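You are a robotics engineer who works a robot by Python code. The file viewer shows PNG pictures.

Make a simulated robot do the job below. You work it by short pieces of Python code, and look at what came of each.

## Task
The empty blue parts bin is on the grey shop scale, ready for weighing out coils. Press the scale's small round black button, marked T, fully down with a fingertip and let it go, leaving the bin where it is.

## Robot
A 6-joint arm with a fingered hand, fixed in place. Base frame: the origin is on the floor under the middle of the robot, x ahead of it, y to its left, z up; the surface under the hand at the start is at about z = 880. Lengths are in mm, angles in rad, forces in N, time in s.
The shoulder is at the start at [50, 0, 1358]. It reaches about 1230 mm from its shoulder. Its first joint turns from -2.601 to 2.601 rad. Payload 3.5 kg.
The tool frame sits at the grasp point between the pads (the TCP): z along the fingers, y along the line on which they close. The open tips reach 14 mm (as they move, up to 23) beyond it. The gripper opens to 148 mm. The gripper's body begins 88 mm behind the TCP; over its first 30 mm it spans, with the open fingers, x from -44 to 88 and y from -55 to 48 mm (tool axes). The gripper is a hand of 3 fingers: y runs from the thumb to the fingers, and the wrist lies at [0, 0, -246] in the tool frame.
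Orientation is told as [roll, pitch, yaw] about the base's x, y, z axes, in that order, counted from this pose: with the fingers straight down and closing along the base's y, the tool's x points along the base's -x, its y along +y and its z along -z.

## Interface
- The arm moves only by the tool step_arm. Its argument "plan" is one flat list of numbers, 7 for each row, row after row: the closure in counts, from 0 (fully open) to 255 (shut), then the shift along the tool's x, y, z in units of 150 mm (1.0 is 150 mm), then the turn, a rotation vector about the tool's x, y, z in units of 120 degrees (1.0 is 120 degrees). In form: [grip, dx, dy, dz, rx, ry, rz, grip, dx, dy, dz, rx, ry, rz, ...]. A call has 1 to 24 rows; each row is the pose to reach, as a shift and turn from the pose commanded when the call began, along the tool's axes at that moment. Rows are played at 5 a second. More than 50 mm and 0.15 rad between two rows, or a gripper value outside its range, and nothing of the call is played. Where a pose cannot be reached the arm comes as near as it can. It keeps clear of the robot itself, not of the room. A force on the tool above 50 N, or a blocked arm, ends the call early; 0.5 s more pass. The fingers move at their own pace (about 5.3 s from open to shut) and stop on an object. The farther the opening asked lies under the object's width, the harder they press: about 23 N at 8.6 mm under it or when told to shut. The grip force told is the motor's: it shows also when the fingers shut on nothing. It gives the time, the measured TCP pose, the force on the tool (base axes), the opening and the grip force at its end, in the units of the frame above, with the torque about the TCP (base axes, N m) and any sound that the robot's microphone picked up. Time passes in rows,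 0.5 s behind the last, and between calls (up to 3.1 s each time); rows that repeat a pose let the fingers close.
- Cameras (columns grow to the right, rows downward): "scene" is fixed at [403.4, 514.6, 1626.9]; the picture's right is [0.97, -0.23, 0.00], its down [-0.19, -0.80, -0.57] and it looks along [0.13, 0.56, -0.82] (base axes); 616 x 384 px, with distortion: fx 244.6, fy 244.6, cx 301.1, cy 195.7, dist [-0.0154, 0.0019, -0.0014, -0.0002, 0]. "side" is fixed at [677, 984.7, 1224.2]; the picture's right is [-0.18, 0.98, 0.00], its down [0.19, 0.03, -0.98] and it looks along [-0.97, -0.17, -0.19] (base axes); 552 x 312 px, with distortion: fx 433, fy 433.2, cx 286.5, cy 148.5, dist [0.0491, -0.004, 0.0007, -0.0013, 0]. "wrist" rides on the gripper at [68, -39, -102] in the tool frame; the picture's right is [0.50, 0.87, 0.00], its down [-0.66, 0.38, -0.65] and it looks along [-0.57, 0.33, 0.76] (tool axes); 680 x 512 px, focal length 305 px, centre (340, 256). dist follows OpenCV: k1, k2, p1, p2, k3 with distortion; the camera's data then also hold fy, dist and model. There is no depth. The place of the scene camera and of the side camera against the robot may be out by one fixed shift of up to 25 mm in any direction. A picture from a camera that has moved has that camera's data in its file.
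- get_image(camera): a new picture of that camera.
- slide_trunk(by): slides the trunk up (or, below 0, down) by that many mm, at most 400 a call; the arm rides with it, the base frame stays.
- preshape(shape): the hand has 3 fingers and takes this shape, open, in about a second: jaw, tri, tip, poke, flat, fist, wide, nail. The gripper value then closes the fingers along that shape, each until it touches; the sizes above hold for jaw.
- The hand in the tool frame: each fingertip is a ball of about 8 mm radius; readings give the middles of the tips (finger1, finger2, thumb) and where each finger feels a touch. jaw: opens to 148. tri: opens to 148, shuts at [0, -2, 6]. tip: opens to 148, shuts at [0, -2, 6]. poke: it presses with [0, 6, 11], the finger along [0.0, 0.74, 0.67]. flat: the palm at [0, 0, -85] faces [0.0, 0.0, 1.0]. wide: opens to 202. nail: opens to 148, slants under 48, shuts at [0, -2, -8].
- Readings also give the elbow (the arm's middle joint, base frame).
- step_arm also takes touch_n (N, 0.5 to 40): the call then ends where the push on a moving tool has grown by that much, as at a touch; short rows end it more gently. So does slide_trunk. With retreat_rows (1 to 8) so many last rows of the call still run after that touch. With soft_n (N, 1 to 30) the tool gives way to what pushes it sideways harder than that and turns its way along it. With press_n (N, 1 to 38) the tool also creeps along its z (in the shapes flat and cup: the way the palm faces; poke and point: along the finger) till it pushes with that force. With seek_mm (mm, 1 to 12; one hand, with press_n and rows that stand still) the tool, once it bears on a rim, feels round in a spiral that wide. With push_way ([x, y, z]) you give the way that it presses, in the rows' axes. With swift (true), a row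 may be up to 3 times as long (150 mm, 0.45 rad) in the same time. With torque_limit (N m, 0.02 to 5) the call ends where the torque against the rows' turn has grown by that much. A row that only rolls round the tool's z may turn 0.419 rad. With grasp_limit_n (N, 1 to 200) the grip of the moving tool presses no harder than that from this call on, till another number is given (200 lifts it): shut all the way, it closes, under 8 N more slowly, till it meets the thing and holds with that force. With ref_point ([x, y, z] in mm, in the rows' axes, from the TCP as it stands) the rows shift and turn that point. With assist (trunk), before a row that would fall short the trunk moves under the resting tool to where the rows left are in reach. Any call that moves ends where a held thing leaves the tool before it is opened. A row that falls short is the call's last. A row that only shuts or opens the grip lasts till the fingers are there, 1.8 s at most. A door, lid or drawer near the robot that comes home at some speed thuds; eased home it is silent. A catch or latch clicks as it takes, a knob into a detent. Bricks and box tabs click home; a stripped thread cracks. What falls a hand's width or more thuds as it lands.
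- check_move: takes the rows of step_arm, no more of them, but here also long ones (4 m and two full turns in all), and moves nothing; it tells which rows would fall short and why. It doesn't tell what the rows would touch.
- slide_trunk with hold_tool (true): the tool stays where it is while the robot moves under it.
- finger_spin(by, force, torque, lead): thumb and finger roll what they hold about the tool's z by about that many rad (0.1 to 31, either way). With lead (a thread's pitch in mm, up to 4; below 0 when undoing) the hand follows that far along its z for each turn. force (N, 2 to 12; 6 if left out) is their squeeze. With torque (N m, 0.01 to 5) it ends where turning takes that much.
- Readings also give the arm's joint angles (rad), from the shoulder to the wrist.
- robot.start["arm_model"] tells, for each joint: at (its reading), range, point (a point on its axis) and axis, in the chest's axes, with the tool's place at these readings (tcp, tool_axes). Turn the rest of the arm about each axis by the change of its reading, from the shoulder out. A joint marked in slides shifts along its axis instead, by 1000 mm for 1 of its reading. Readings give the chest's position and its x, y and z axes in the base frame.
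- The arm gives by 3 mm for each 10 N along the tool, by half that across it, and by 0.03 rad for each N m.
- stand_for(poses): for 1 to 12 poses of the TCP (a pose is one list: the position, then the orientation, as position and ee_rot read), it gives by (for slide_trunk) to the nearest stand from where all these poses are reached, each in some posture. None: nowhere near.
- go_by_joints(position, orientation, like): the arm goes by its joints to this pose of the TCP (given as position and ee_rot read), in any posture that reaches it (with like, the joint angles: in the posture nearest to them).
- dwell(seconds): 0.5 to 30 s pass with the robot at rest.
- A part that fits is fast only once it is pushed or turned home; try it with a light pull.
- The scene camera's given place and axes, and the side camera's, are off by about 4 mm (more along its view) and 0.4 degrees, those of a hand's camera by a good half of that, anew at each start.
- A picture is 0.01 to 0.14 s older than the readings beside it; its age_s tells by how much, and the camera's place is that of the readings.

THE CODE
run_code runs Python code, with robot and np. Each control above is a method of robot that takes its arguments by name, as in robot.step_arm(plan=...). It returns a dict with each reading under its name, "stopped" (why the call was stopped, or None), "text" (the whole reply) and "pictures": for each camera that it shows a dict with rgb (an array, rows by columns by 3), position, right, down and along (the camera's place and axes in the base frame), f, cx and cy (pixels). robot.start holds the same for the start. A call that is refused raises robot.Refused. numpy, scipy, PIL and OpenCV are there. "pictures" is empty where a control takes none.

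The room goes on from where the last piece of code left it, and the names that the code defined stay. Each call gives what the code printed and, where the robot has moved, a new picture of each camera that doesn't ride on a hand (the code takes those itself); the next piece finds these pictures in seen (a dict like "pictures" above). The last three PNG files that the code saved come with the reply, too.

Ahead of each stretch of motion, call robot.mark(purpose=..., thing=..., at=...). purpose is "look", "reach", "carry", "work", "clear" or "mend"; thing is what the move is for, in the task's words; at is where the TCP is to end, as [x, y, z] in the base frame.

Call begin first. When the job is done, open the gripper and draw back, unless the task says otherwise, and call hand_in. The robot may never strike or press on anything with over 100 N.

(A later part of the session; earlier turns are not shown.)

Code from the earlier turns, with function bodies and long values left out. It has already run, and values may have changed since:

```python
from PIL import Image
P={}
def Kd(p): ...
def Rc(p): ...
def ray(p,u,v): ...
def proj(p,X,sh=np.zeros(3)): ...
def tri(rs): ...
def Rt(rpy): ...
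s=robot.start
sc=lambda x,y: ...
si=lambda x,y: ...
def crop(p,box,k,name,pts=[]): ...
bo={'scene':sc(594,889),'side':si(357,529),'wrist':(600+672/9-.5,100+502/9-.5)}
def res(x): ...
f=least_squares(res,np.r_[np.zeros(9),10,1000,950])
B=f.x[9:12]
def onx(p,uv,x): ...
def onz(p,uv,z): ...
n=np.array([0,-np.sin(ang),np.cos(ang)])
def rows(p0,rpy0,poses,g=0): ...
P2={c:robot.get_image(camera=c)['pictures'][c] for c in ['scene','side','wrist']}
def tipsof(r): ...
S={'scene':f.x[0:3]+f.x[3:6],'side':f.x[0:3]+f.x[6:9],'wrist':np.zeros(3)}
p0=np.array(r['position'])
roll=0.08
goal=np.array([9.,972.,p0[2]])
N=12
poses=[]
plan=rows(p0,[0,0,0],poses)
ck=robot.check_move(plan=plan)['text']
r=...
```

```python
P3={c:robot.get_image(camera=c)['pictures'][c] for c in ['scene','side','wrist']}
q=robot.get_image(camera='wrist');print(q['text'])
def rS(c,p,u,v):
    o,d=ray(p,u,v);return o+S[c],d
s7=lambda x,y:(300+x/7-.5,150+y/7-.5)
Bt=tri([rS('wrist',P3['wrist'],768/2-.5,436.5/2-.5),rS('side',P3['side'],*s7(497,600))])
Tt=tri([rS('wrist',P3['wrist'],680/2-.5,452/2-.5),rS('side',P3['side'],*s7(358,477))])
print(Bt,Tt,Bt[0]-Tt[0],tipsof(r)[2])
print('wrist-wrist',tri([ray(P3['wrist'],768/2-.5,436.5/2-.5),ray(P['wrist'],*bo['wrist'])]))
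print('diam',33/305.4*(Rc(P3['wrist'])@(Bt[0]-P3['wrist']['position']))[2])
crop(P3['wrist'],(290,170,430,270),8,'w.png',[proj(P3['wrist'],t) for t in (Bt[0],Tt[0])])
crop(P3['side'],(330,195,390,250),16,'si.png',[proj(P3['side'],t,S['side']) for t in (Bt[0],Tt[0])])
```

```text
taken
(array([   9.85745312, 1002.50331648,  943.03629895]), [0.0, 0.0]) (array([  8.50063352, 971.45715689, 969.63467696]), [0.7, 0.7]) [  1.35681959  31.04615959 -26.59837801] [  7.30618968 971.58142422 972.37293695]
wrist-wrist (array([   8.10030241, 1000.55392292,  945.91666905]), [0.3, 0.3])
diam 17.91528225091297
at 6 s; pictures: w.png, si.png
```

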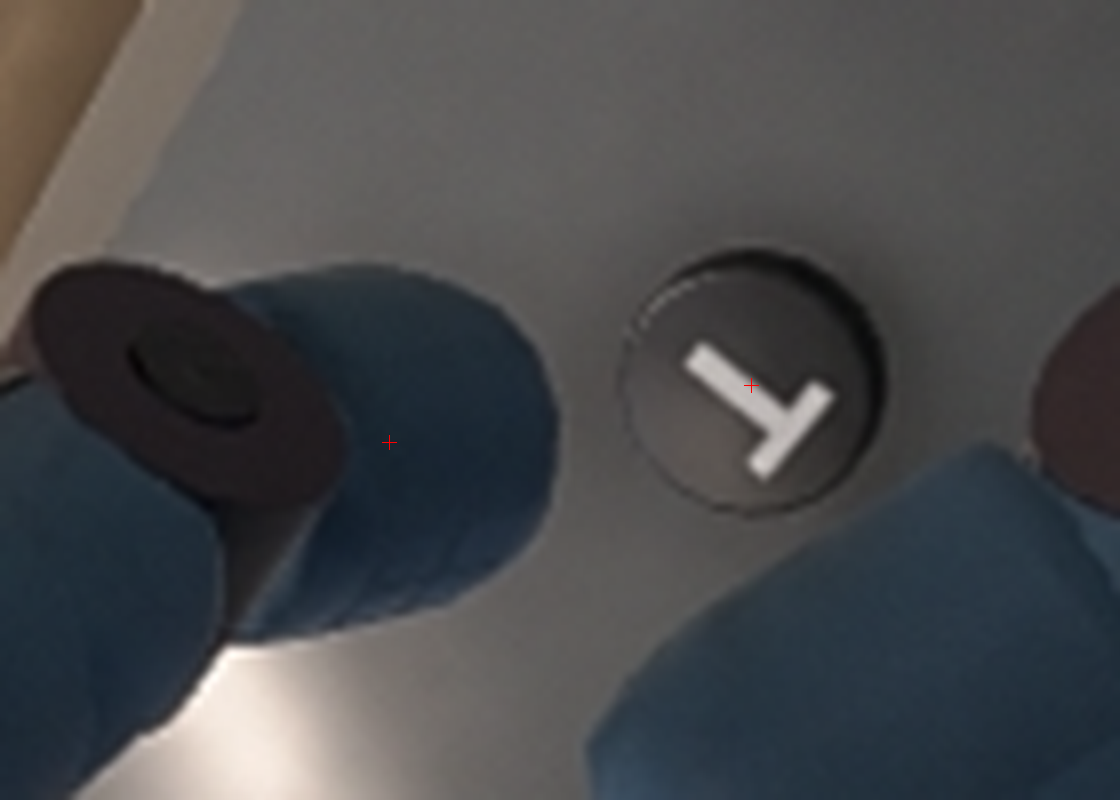

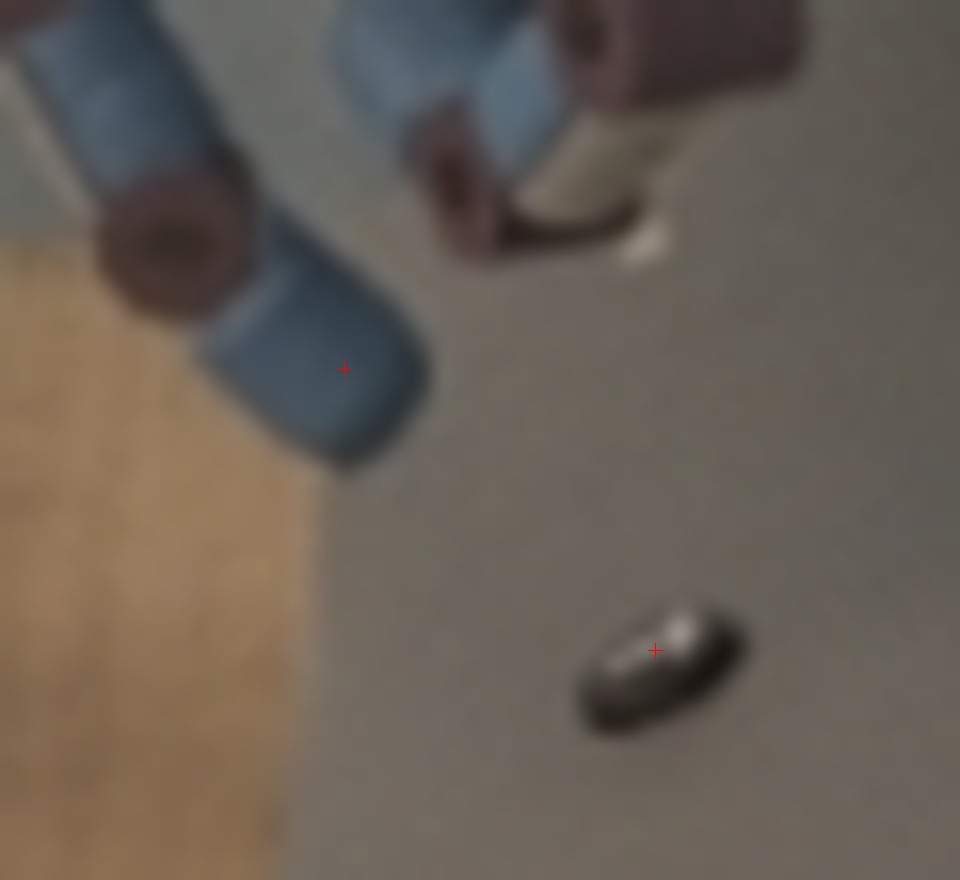

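```python
pc=poses[-1][0].copy();rc=[roll,0,0]
d=np.array([0.8,26.5,0])
plan=rows(pc,rc,[(pc+d*w,rc) for w in (0.3,0.75,1)])
ck=robot.check_move(plan=plan)['text'];print(ck)
if ck.startswith('every row'):
    robot.mark(purpose="reach",thing="the scale's small round black button marked T",at=[float(v) for v in pc+d])
    r=robot.step_arm(plan=plan);print(r['text']);pc=pc+d
    P4={c:robot.get_image(camera=c)['pictures'][c] for c in ['scene','side','wrist']};r4=r
    t=tipsof(r)[2];print(t)
    cp=t-8.5*n-np.array([0,0,20.])
    crop(P4['wrist'],(270,150,410,270),8,'w.png',[proj(P4['wrist'],x) for x in (t,cp)])
    crop(P4['side'],(340,195,400,250),16,'si.png',[proj(P4['side'],x-np.array([0,0,2.5]),S['side']) for x in (t,cp)])
```

```text
every row is in reach
fingertips at the last pose, as now bent (base frame): [[-7.0, 1004.0, 1012.0], [25.0, 1004.0, 1011.0], [9.0, 998.0, 973.0]]
t: 7.4
position: [9.1, 999.1, 977.5]
ee_rot: [0.075, 0.001, -0.002]
wrist_force: [-0.2, -0.6, -1.0]
torque: [-0.02, -0.01, -0.01]
opening: 0.0
gripper_force: 0.0
shape: poke
fingertips: [[16.2, 9.5, -33.8], [-14.7, 9.1, -32.5], [0.1, -0.6, 6.4]]
joint angles: [-1.613, 0.0, 0.262, 0.278, -0.003, -1.494, 0.044]
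elbow: [15.8, 879.4, 1223.5]
joints allow a turn about the tool's z of: [2.967, -2.967]
trunk travel left (down, up): [-738.0, 232.0]
chest position: [-0.6, -0.9, 1222.7]
chest axes: [[1.0, 0.0, 0.0001], [0.0, 1.0, -0.0002], [-0.0001, 0.0002, 1.0]]
[  8.99333577 998.98144993 971.07313695]
at 7 s; pictures: scene, side, w.png, si.png
```

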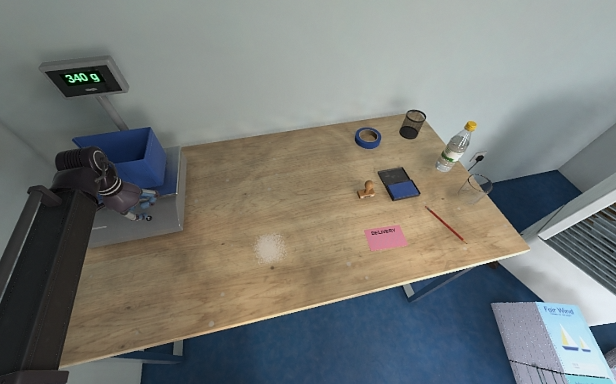

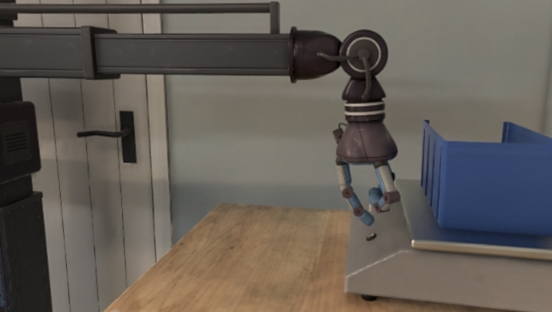

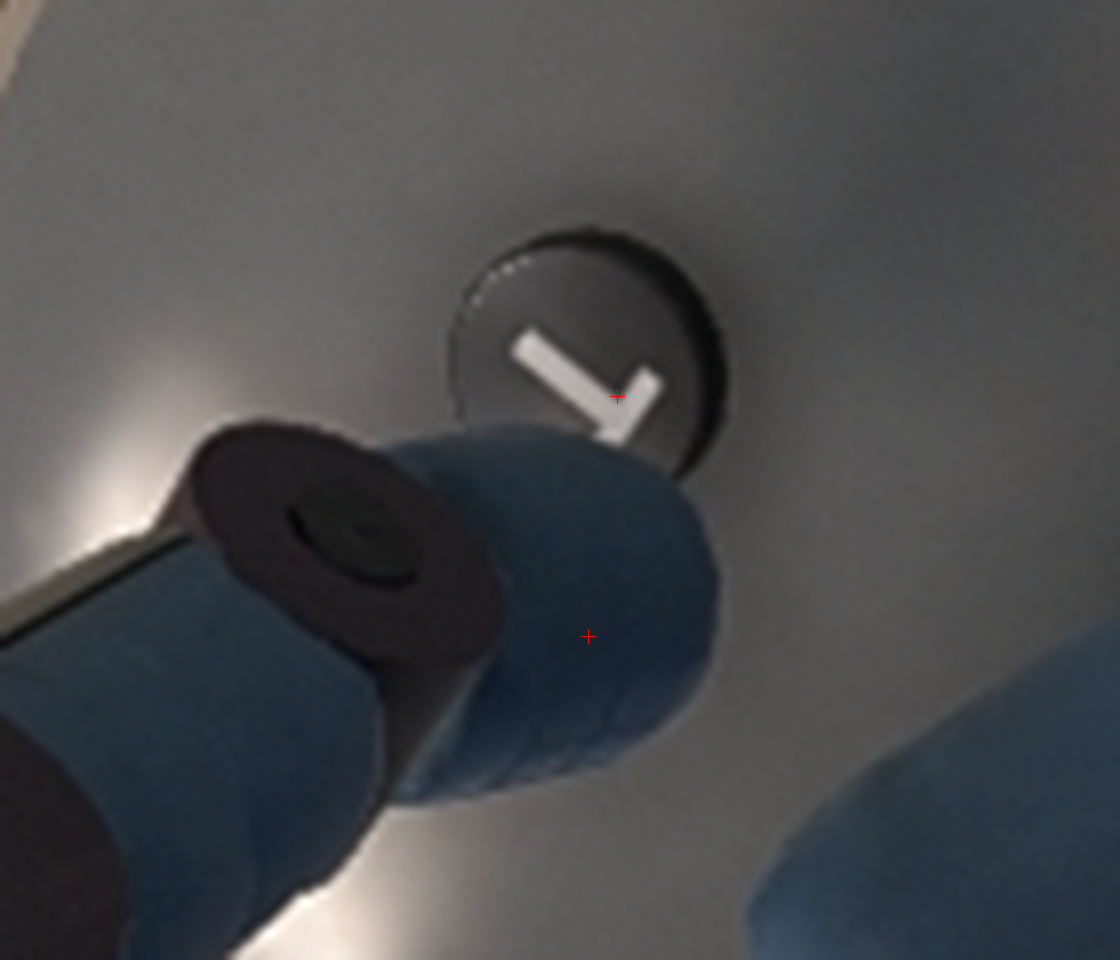

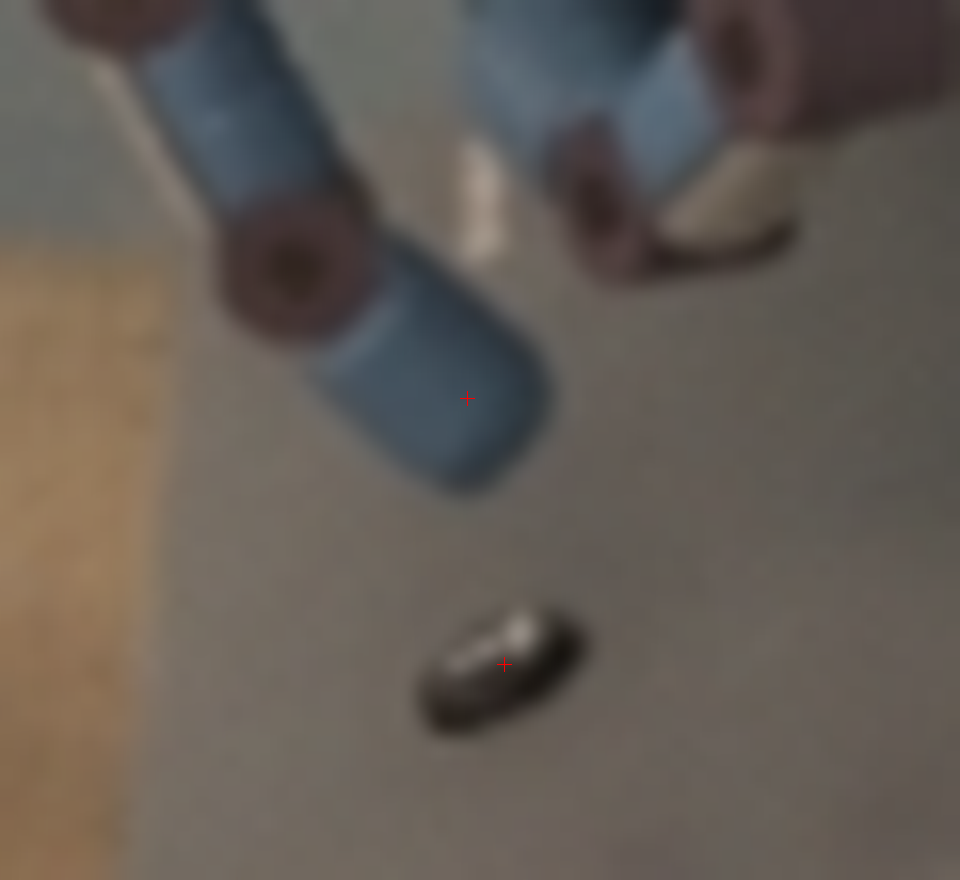

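```python
robot.mark(purpose="work",thing="the scale's small round black button marked T",at=[9,999,953])
r=robot.slide_trunk(by=-27,touch_n=8);print(r['text'])
P5={c:robot.get_image(camera=c)['pictures'][c] for c in ['scene','side','wrist']};r5=r
crop(P5['wrist'],(270,150,410,270),8,'w.png')
crop(P5['side'],(340,195,400,250),16,'si.png')
crop(P5['scene'],(30,40,230,280),4,'sc.png')
```

```text
t: 9.6
position: [8.7, 997.1, 957.0]
ee_rot: [0.077, 0.001, -0.002]
wrist_force: [-0.2, -1.2, 2.0]
torque: [-0.03, 0.01, -0.01]
opening: 0.0
gripper_force: 0.1
shape: poke
fingertips: [[16.2, 9.5, -33.8], [-14.7, 9.1, -32.5], [-0.2, -0.4, 5.2]]
touch: [-, -, [0.4, 1.8, 13.6]]
joint angles: [-1.613, 0.0, 0.262, 0.278, -0.003, -1.492, 0.044]
elbow: [13.6, 878.4, 1201.3]
trunk travel left (down, up): [-717.0, 253.0]
chest position: [0.4, 1.1, 1201.0]
chest axes: [[1.0, 0.0, 0.0001], [0.0, 1.0, 0.0], [-0.0001, 0.0, 1.0]]
heard: click
stopped: the force on the tool changed by as much as was asked; the commanded pose is now the measured one
at 10 s; pictures: scene, side, w.png, si.png, sc.png
```

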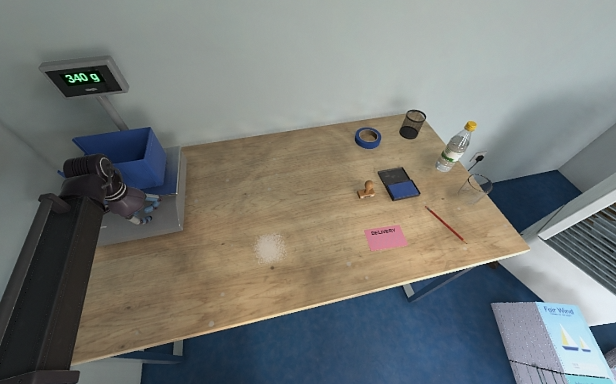

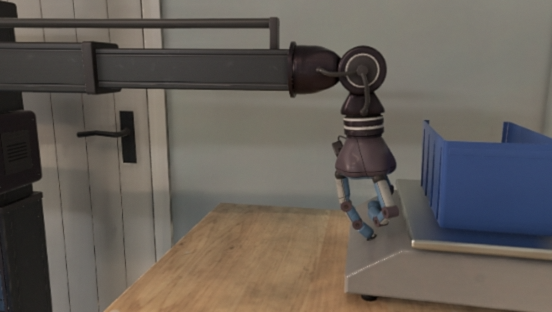

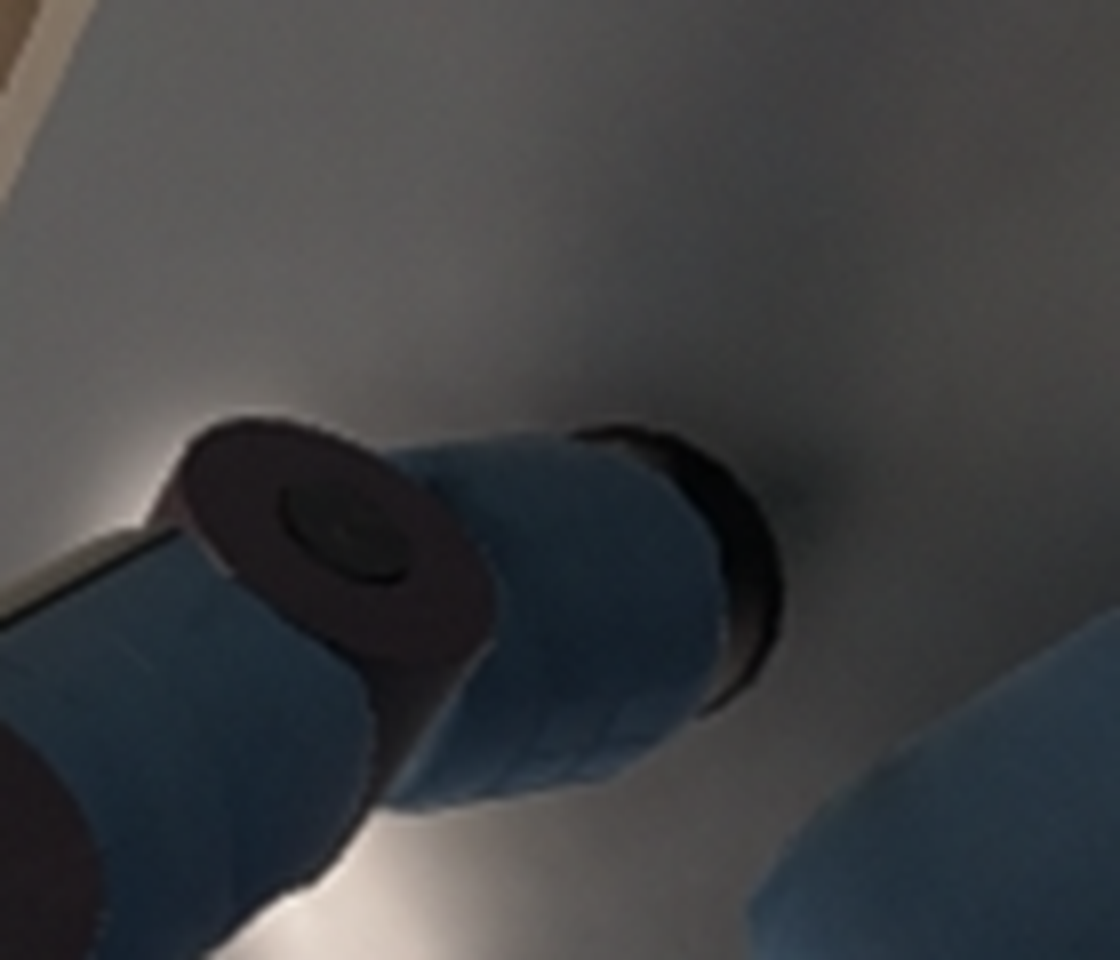

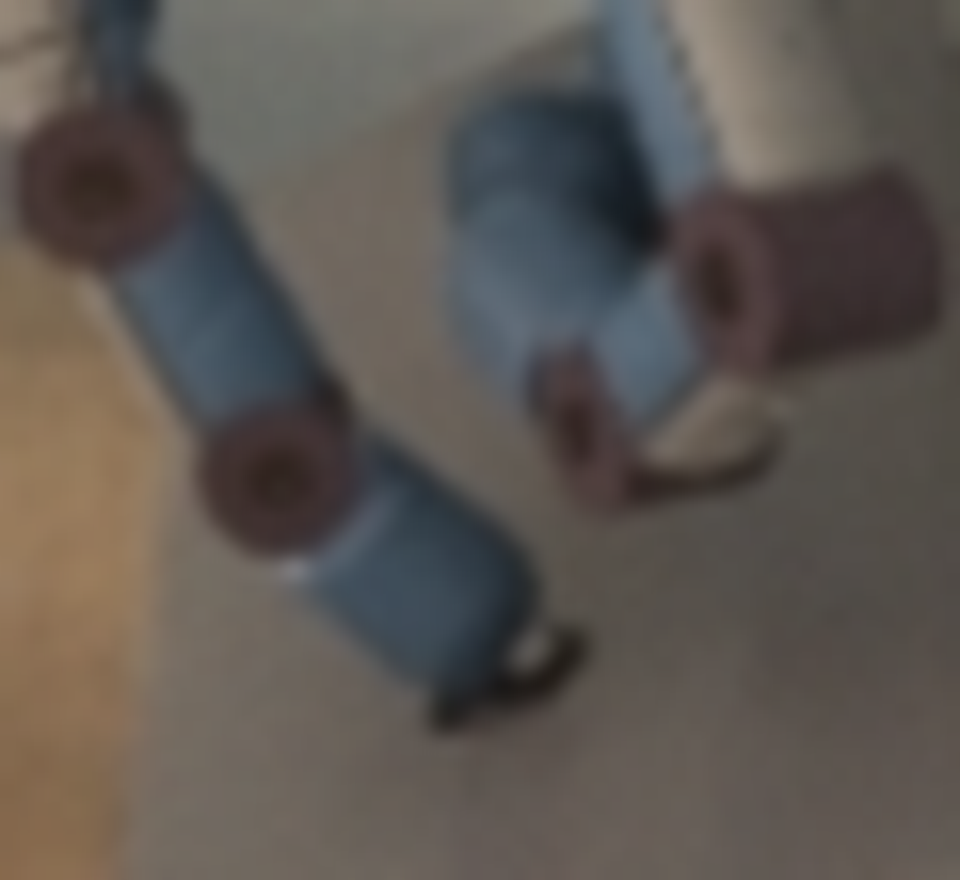

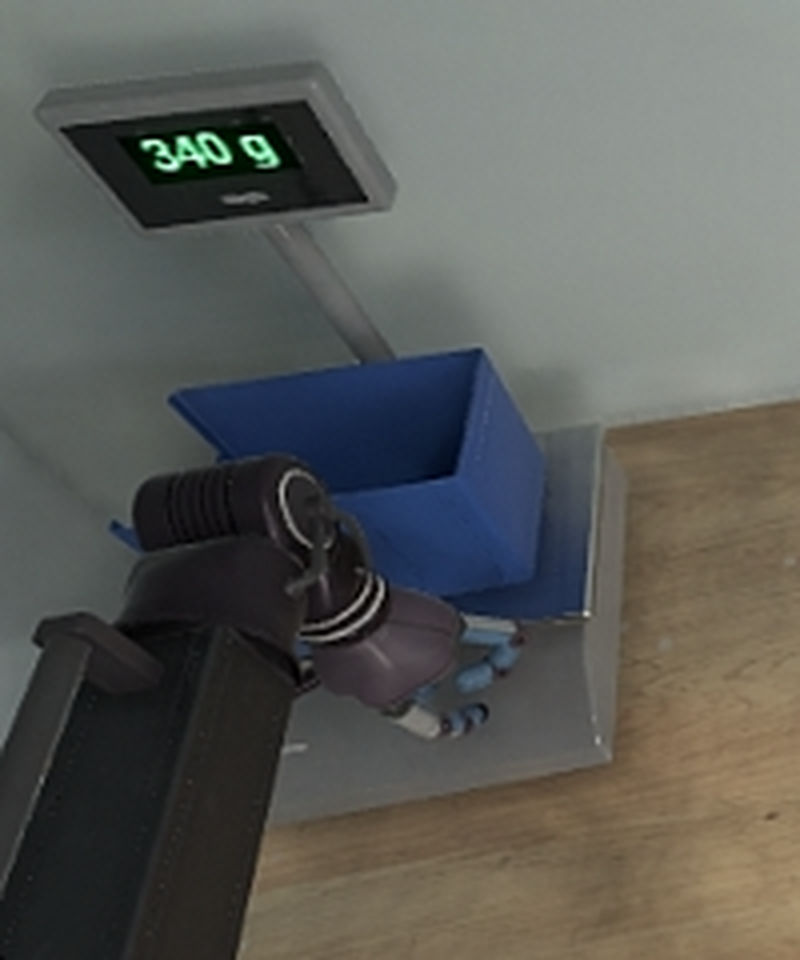

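```python
robot.mark(purpose="clear",thing="the scale's small round black button marked T",at=[9,997,1017])
r=robot.slide_trunk(by=60);print(r['text'])
P6={c:robot.get_image(camera=c)['pictures'][c] for c in ['scene','side','wrist']};r6=r
crop(P6['wrist'],(270,100,410,270),6,'w.png')
crop(P6['side'],(340,195,400,250),16,'si.png')
crop(P6['scene'],(30,40,230,280),4,'sc.png')
```

```text
t: 10.7
position: [9.3, 998.1, 1017.5]
ee_rot: [0.077, 0.001, -0.002]
wrist_force: [-0.1, 0.2, 0.2]
torque: [0.0, -0.02, 0.02]
opening: 0.0
gripper_force: 0.1
shape: poke
fingertips: [[16.2, 9.5, -33.8], [-14.7, 9.1, -32.5], [0.2, -0.1, 6.1]]
joint angles: [-1.613, 0.0, 0.262, 0.278, -0.003, -1.492, 0.044]
elbow: [14.0, 878.2, 1260.1]
trunk travel left (down, up): [-777.0, 193.0]
chest position: [-0.0, -0.5, 1262.4]
chest axes: [[1.0, 0.0, 0.0], [0.0, 1.0, 0.0001], [0.0, -0.0001, 1.0]]
at 11 s; pictures: scene, side, w.png, si.png, sc.png
```

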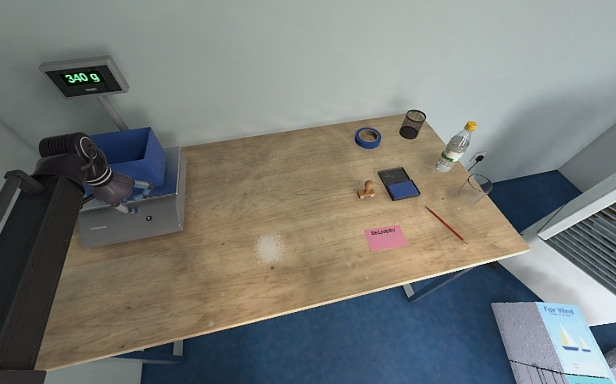

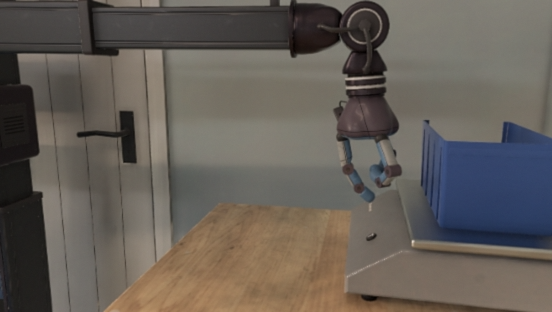

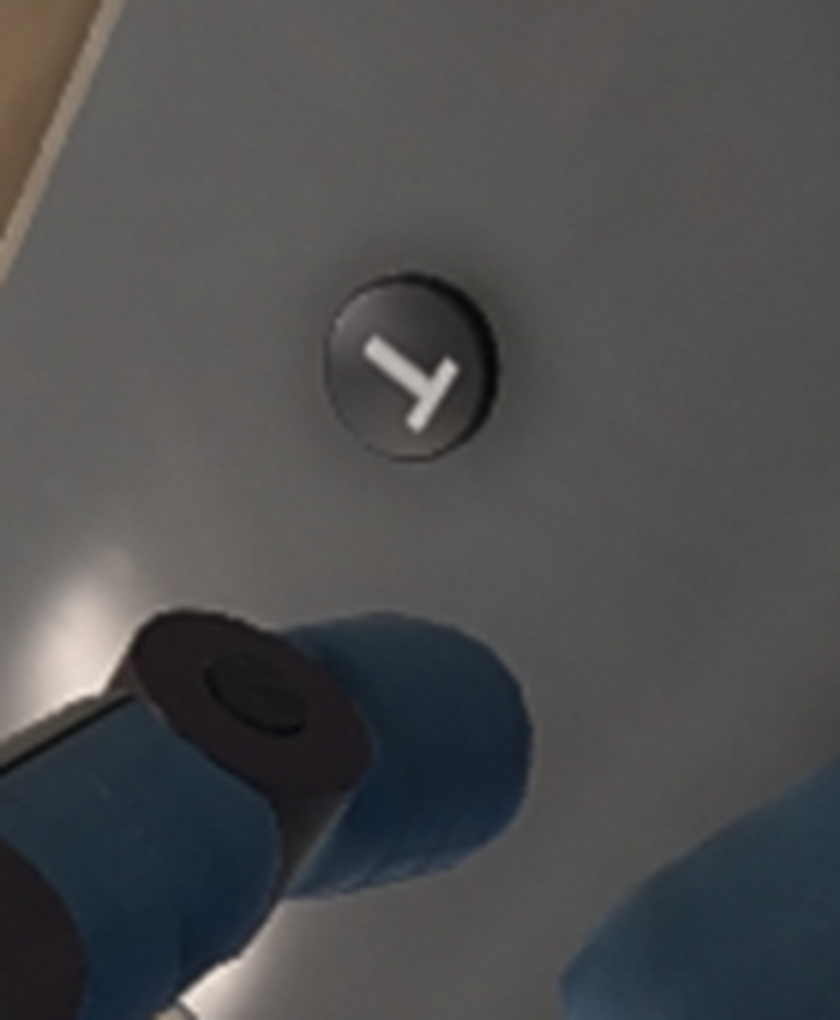

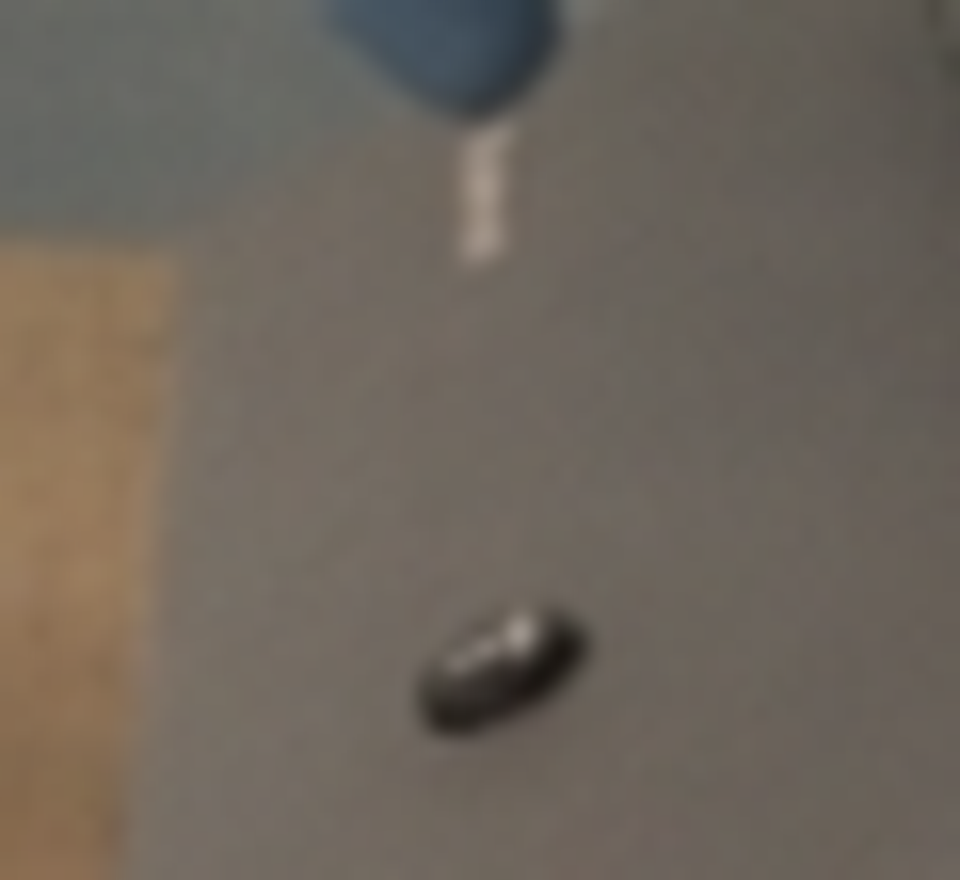

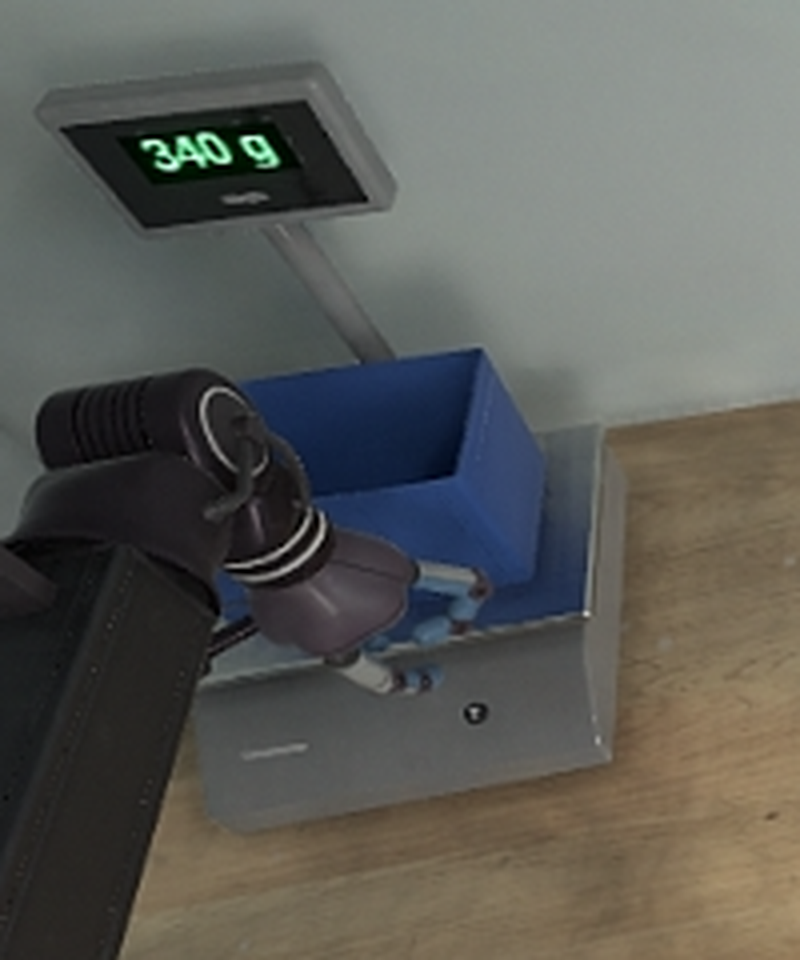

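```python
r=robot.dwell(seconds=2);print(r['text'])
P7={c:robot.get_image(camera=c)['pictures'][c] for c in ['scene','side','wrist']}
crop(P7['scene'],(30,40,230,280),4,'sc.png')
ims=[]
for Q in (P4,P5,P7):
    a=np.array(Image.fromarray(Q['side']['rgb']).crop((360,226,382,246)).resize((22*24,20*24),Image.BICUBIC)).astype(float)
    ims.append(np.clip(a*1.8,0,255).astype(np.uint8))
Image.fromarray(np.hstack(ims)).save('si.png')
a=np.array(Image.fromarray(P5['wrist']['rgb']).crop((325,195,380,250)).resize((990,990),Image.BICUBIC)).astype(float)
Image.fromarray(np.clip(255*(a/110)**0.6,0,255).astype(np.uint8)).save('w.png')
```

```text
t: 12.7
position: [8.4, 997.7, 1016.5]
ee_rot: [0.077, 0.001, -0.002]
wrist_force: [-0.6, 0.1, 0.4]
mean force: [-0.11, -0.09, -0.06]
torque: [-0.01, 0.02, -0.03]
opening: 0.0
gripper_force: 0.1
shape: poke
fingertips: [[16.2, 9.5, -33.8], [-14.7, 9.1, -32.5], [0.2, -0.1, 6.1]]
joint angles: [-1.613, 0.0, 0.262, 0.278, -0.003, -1.492, 0.044]
elbow: [14.0, 878.2, 1260.1]
trunk travel left (down, up): [-777.0, 193.0]
chest position: [-0.1, 0.3, 1261.5]
chest axes: [[1.0, 0.0, 0.0001], [0.0, 1.0, -0.0002], [-0.0001, 0.0002, 1.0]]
at 13 s; pictures: scene, side, sc.png, si.png, w.png
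```

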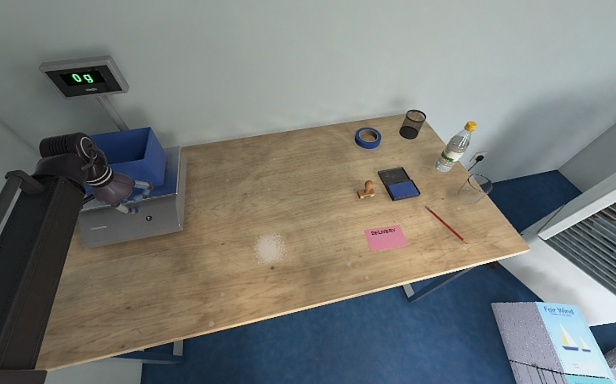

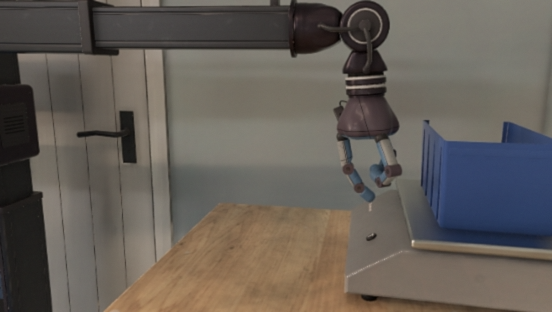

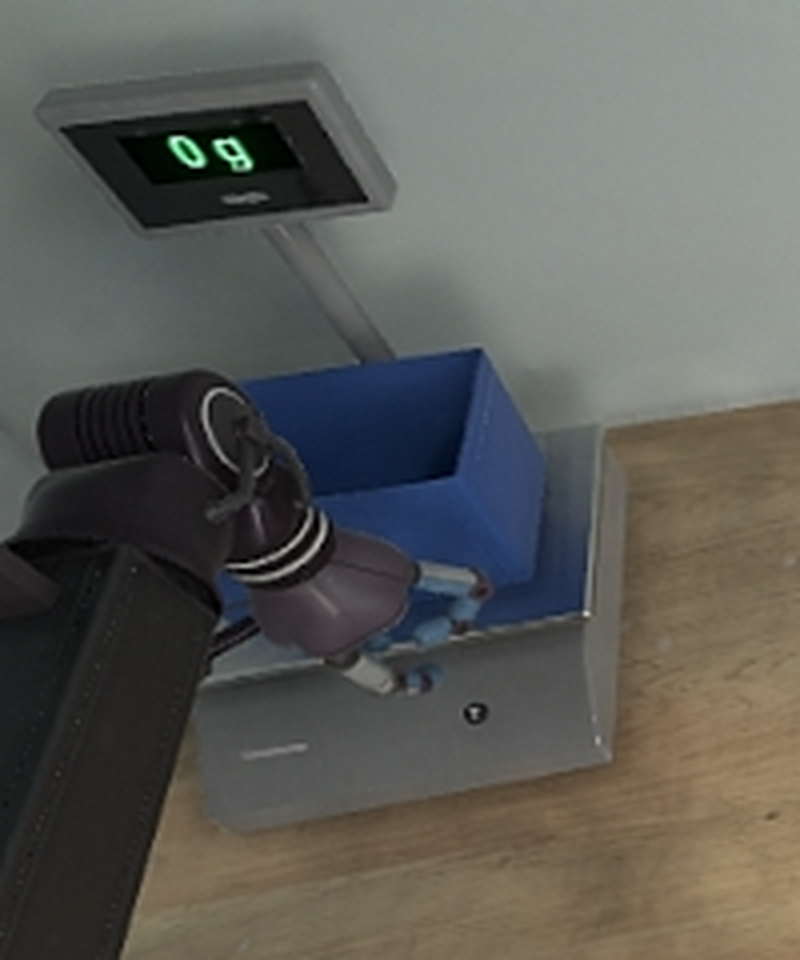

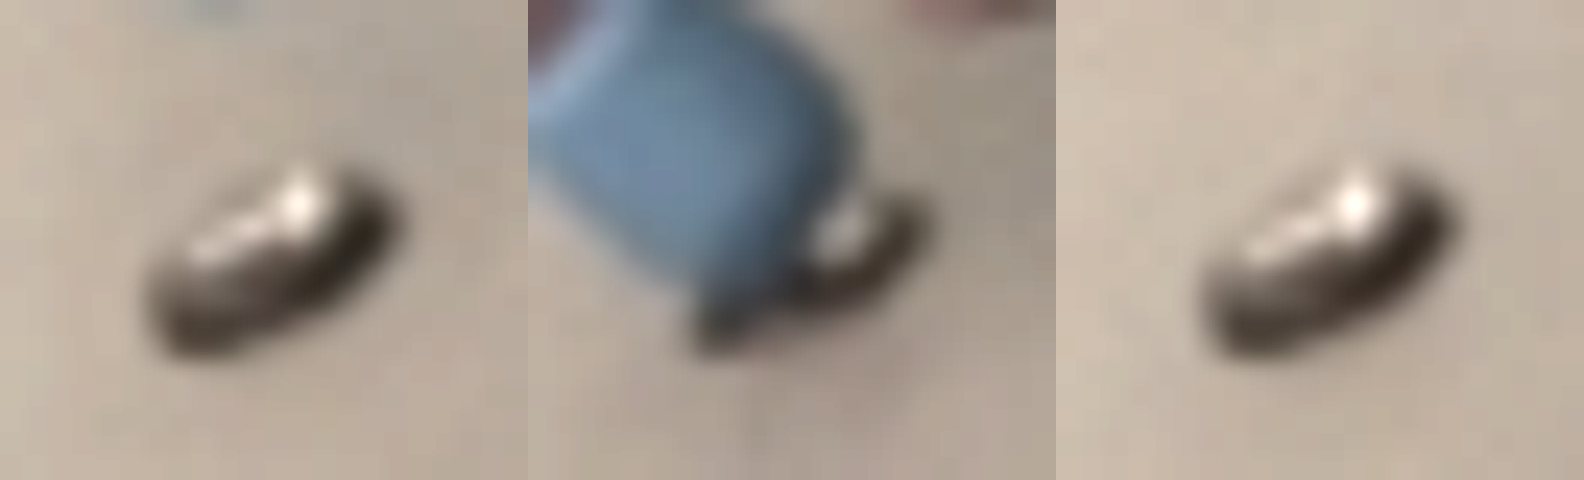

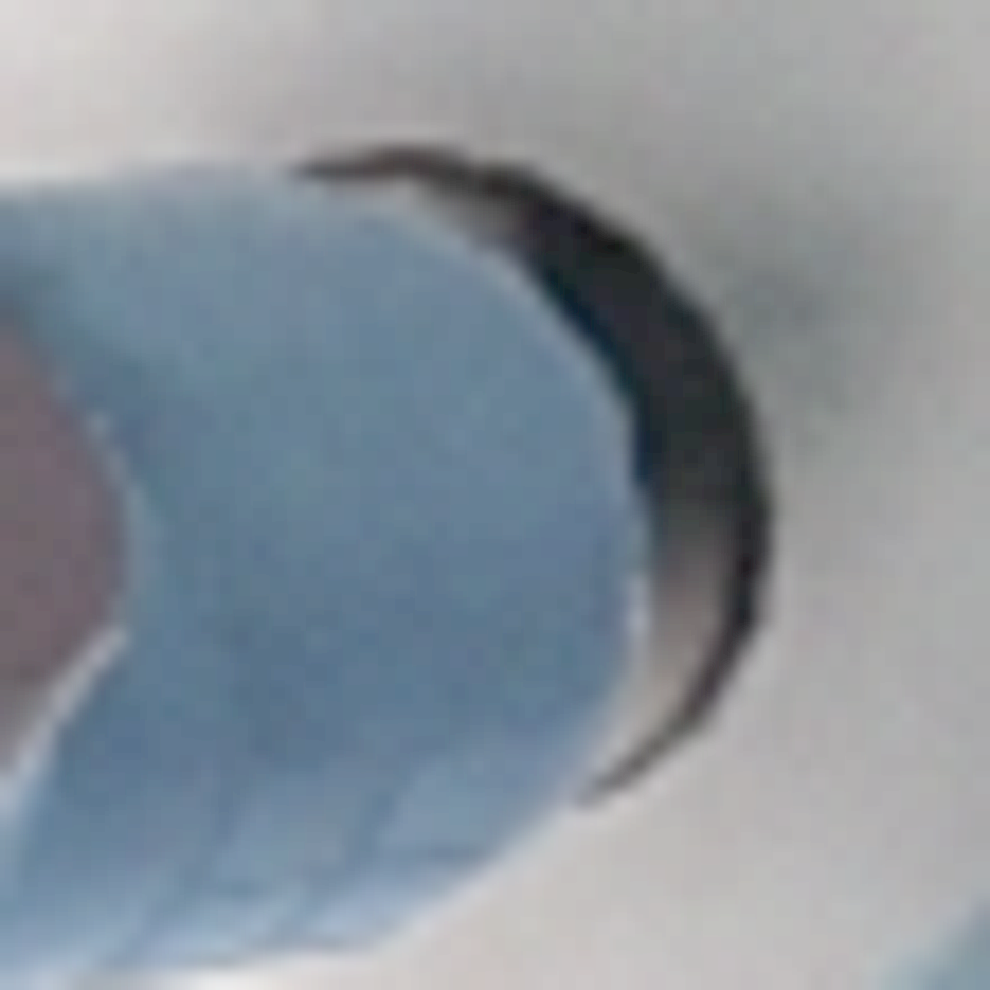

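```python
p0=np.array(r['position']);rc=list(r['ee_rot'])
d=np.array([8.,-190.,0])
N=8
plan=rows(p0,rc,[(p0+d*((k/N)**2*(3-2*k/N)),rc) for k in range(1,N+1)])
ck=robot.check_move(plan=plan)['text'];print(ck)
if ck.startswith('every row'):
    robot.mark(purpose="clear",thing="the grey shop scale",at=[float(v) for v in p0+d])
    r=robot.step_arm(plan=plan);print(r['text'])
    if r['stopped'] is None and r['position'][1]<850:
        r=robot.preshape(shape='jaw');print(r['text'])
P8={c:robot.get_image(camera=c)['pictures'][c] for c in ['scene','side']}
Image.fromarray(np.hstack([Q['scene']['rgb'][40:280,30:230] for Q in (P,P8)])).resize((1400,840),Image.LANCZOS).save('sc.png')
```

```text
every row is in reach
fingertips at the last pose, as now bent (base frame): [[1.0, 814.0, 1050.0], [33.0, 814.0, 1049.0], [17.0, 808.0, 1011.0]]
t: 14.7
position: [17.3, 807.2, 1018.2]
ee_rot: [0.077, 0.001, -0.002]
wrist_force: [0.0, -0.6, 0.6]
torque: [0.02, -0.01, -0.01]
opening: 0.0
gripper_force: 0.1
shape: poke
fingertips: [[16.2, 9.5, -33.8], [-14.7, 9.1, -32.5], [0.2, -0.1, 6.1]]
joint angles: [-1.613, 0.0, 0.168, 0.182, -0.003, -1.492, 0.042]
elbow: [25.9, 684.9, 1259.5]
joints allow a turn about the tool's z of: [2.967, -2.967]
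trunk travel left (down, up): [-777.0, 193.0]
chest position: [0.1, -0.8, 1261.3]
chest axes: [[1.0, 0.0, 0.0001], [0.0, 1.0, -0.0003], [-0.0001, 0.0003, 1.0]]
t: 15.6
position: [17.3, 807.3, 1018.2]
ee_rot: [0.077, -0.001, -0.002]
wrist_force: [0.4, 1.0, -0.4]
torque: [0.03, -0.02, 0.02]
opening: 146.8
gripper_force: 0.1
shape: jaw
fingertips: [[68.6, 40.4, 5.9], [-68.8, 39.7, 6.8], [-0.1, -80.0, 7.0]]
joint angles: [-1.613, 0.0, 0.168, 0.182, -0.003, -1.492, 0.042]
elbow: [22.8, 689.9, 1263.5]
trunk travel left (down, up): [-777.0, 193.0]
chest position: [0.1, -0.9, 1261.3]
chest axes: [[1.0, 0.0, 0.0001], [0.0, 1.0, -0.0002], [-0.0001, 0.0002, 1.0]]
at 16 s; pictures: scene, side, sc.png
```

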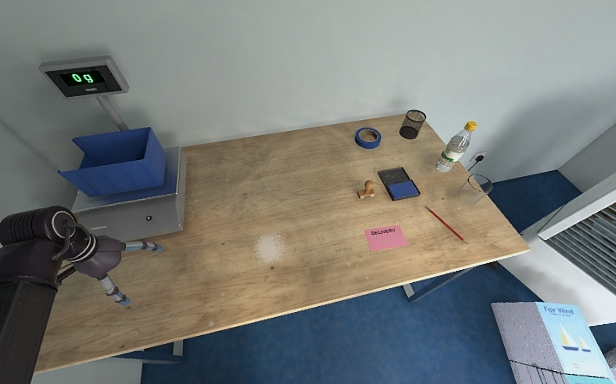

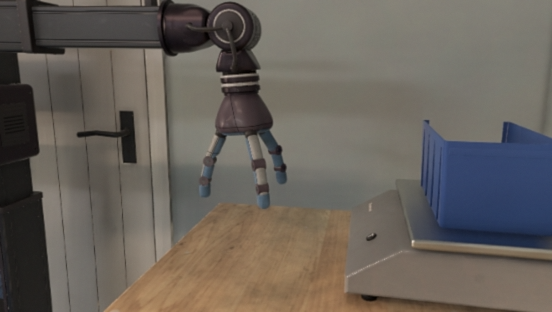

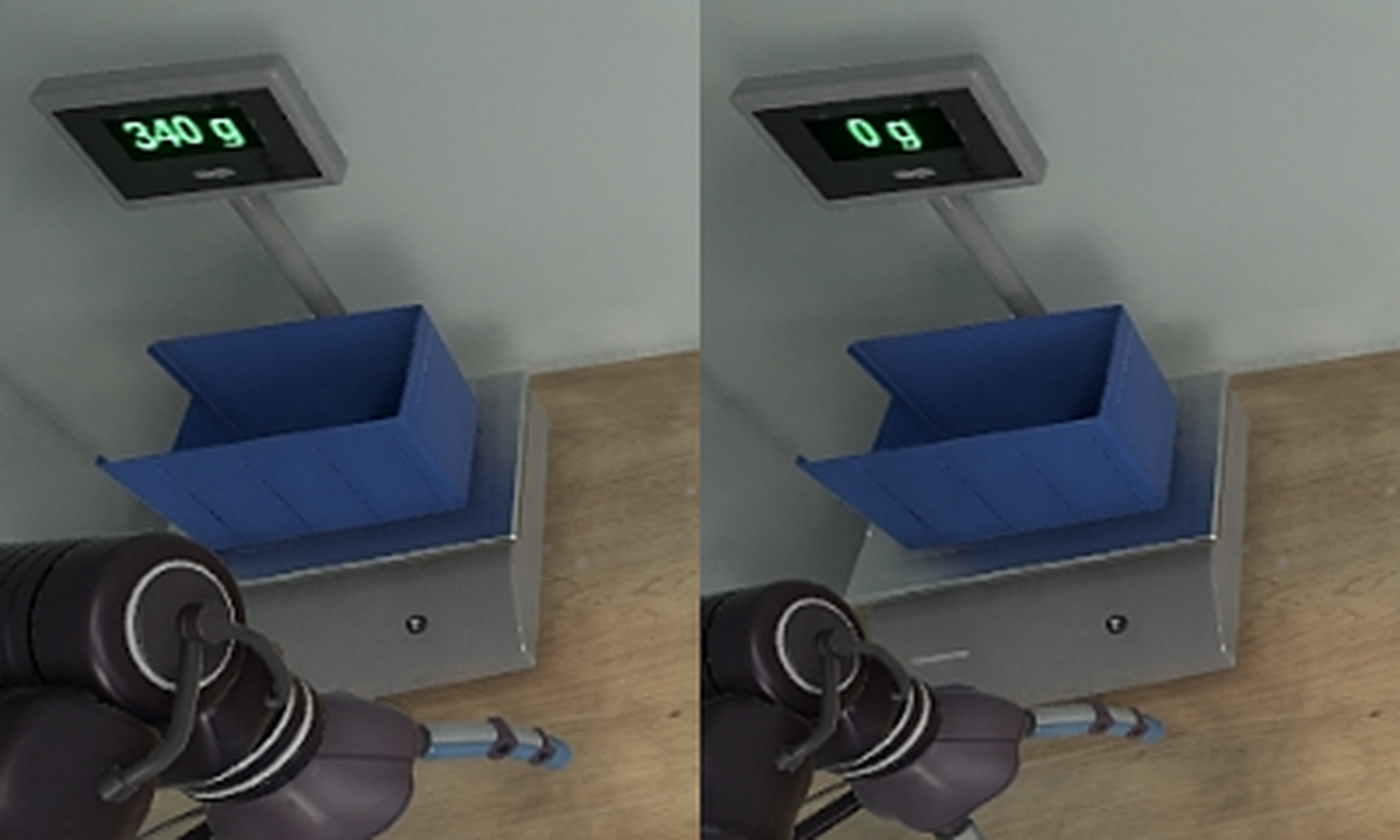

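Request:
hand_in()

```text
Handed in.
```

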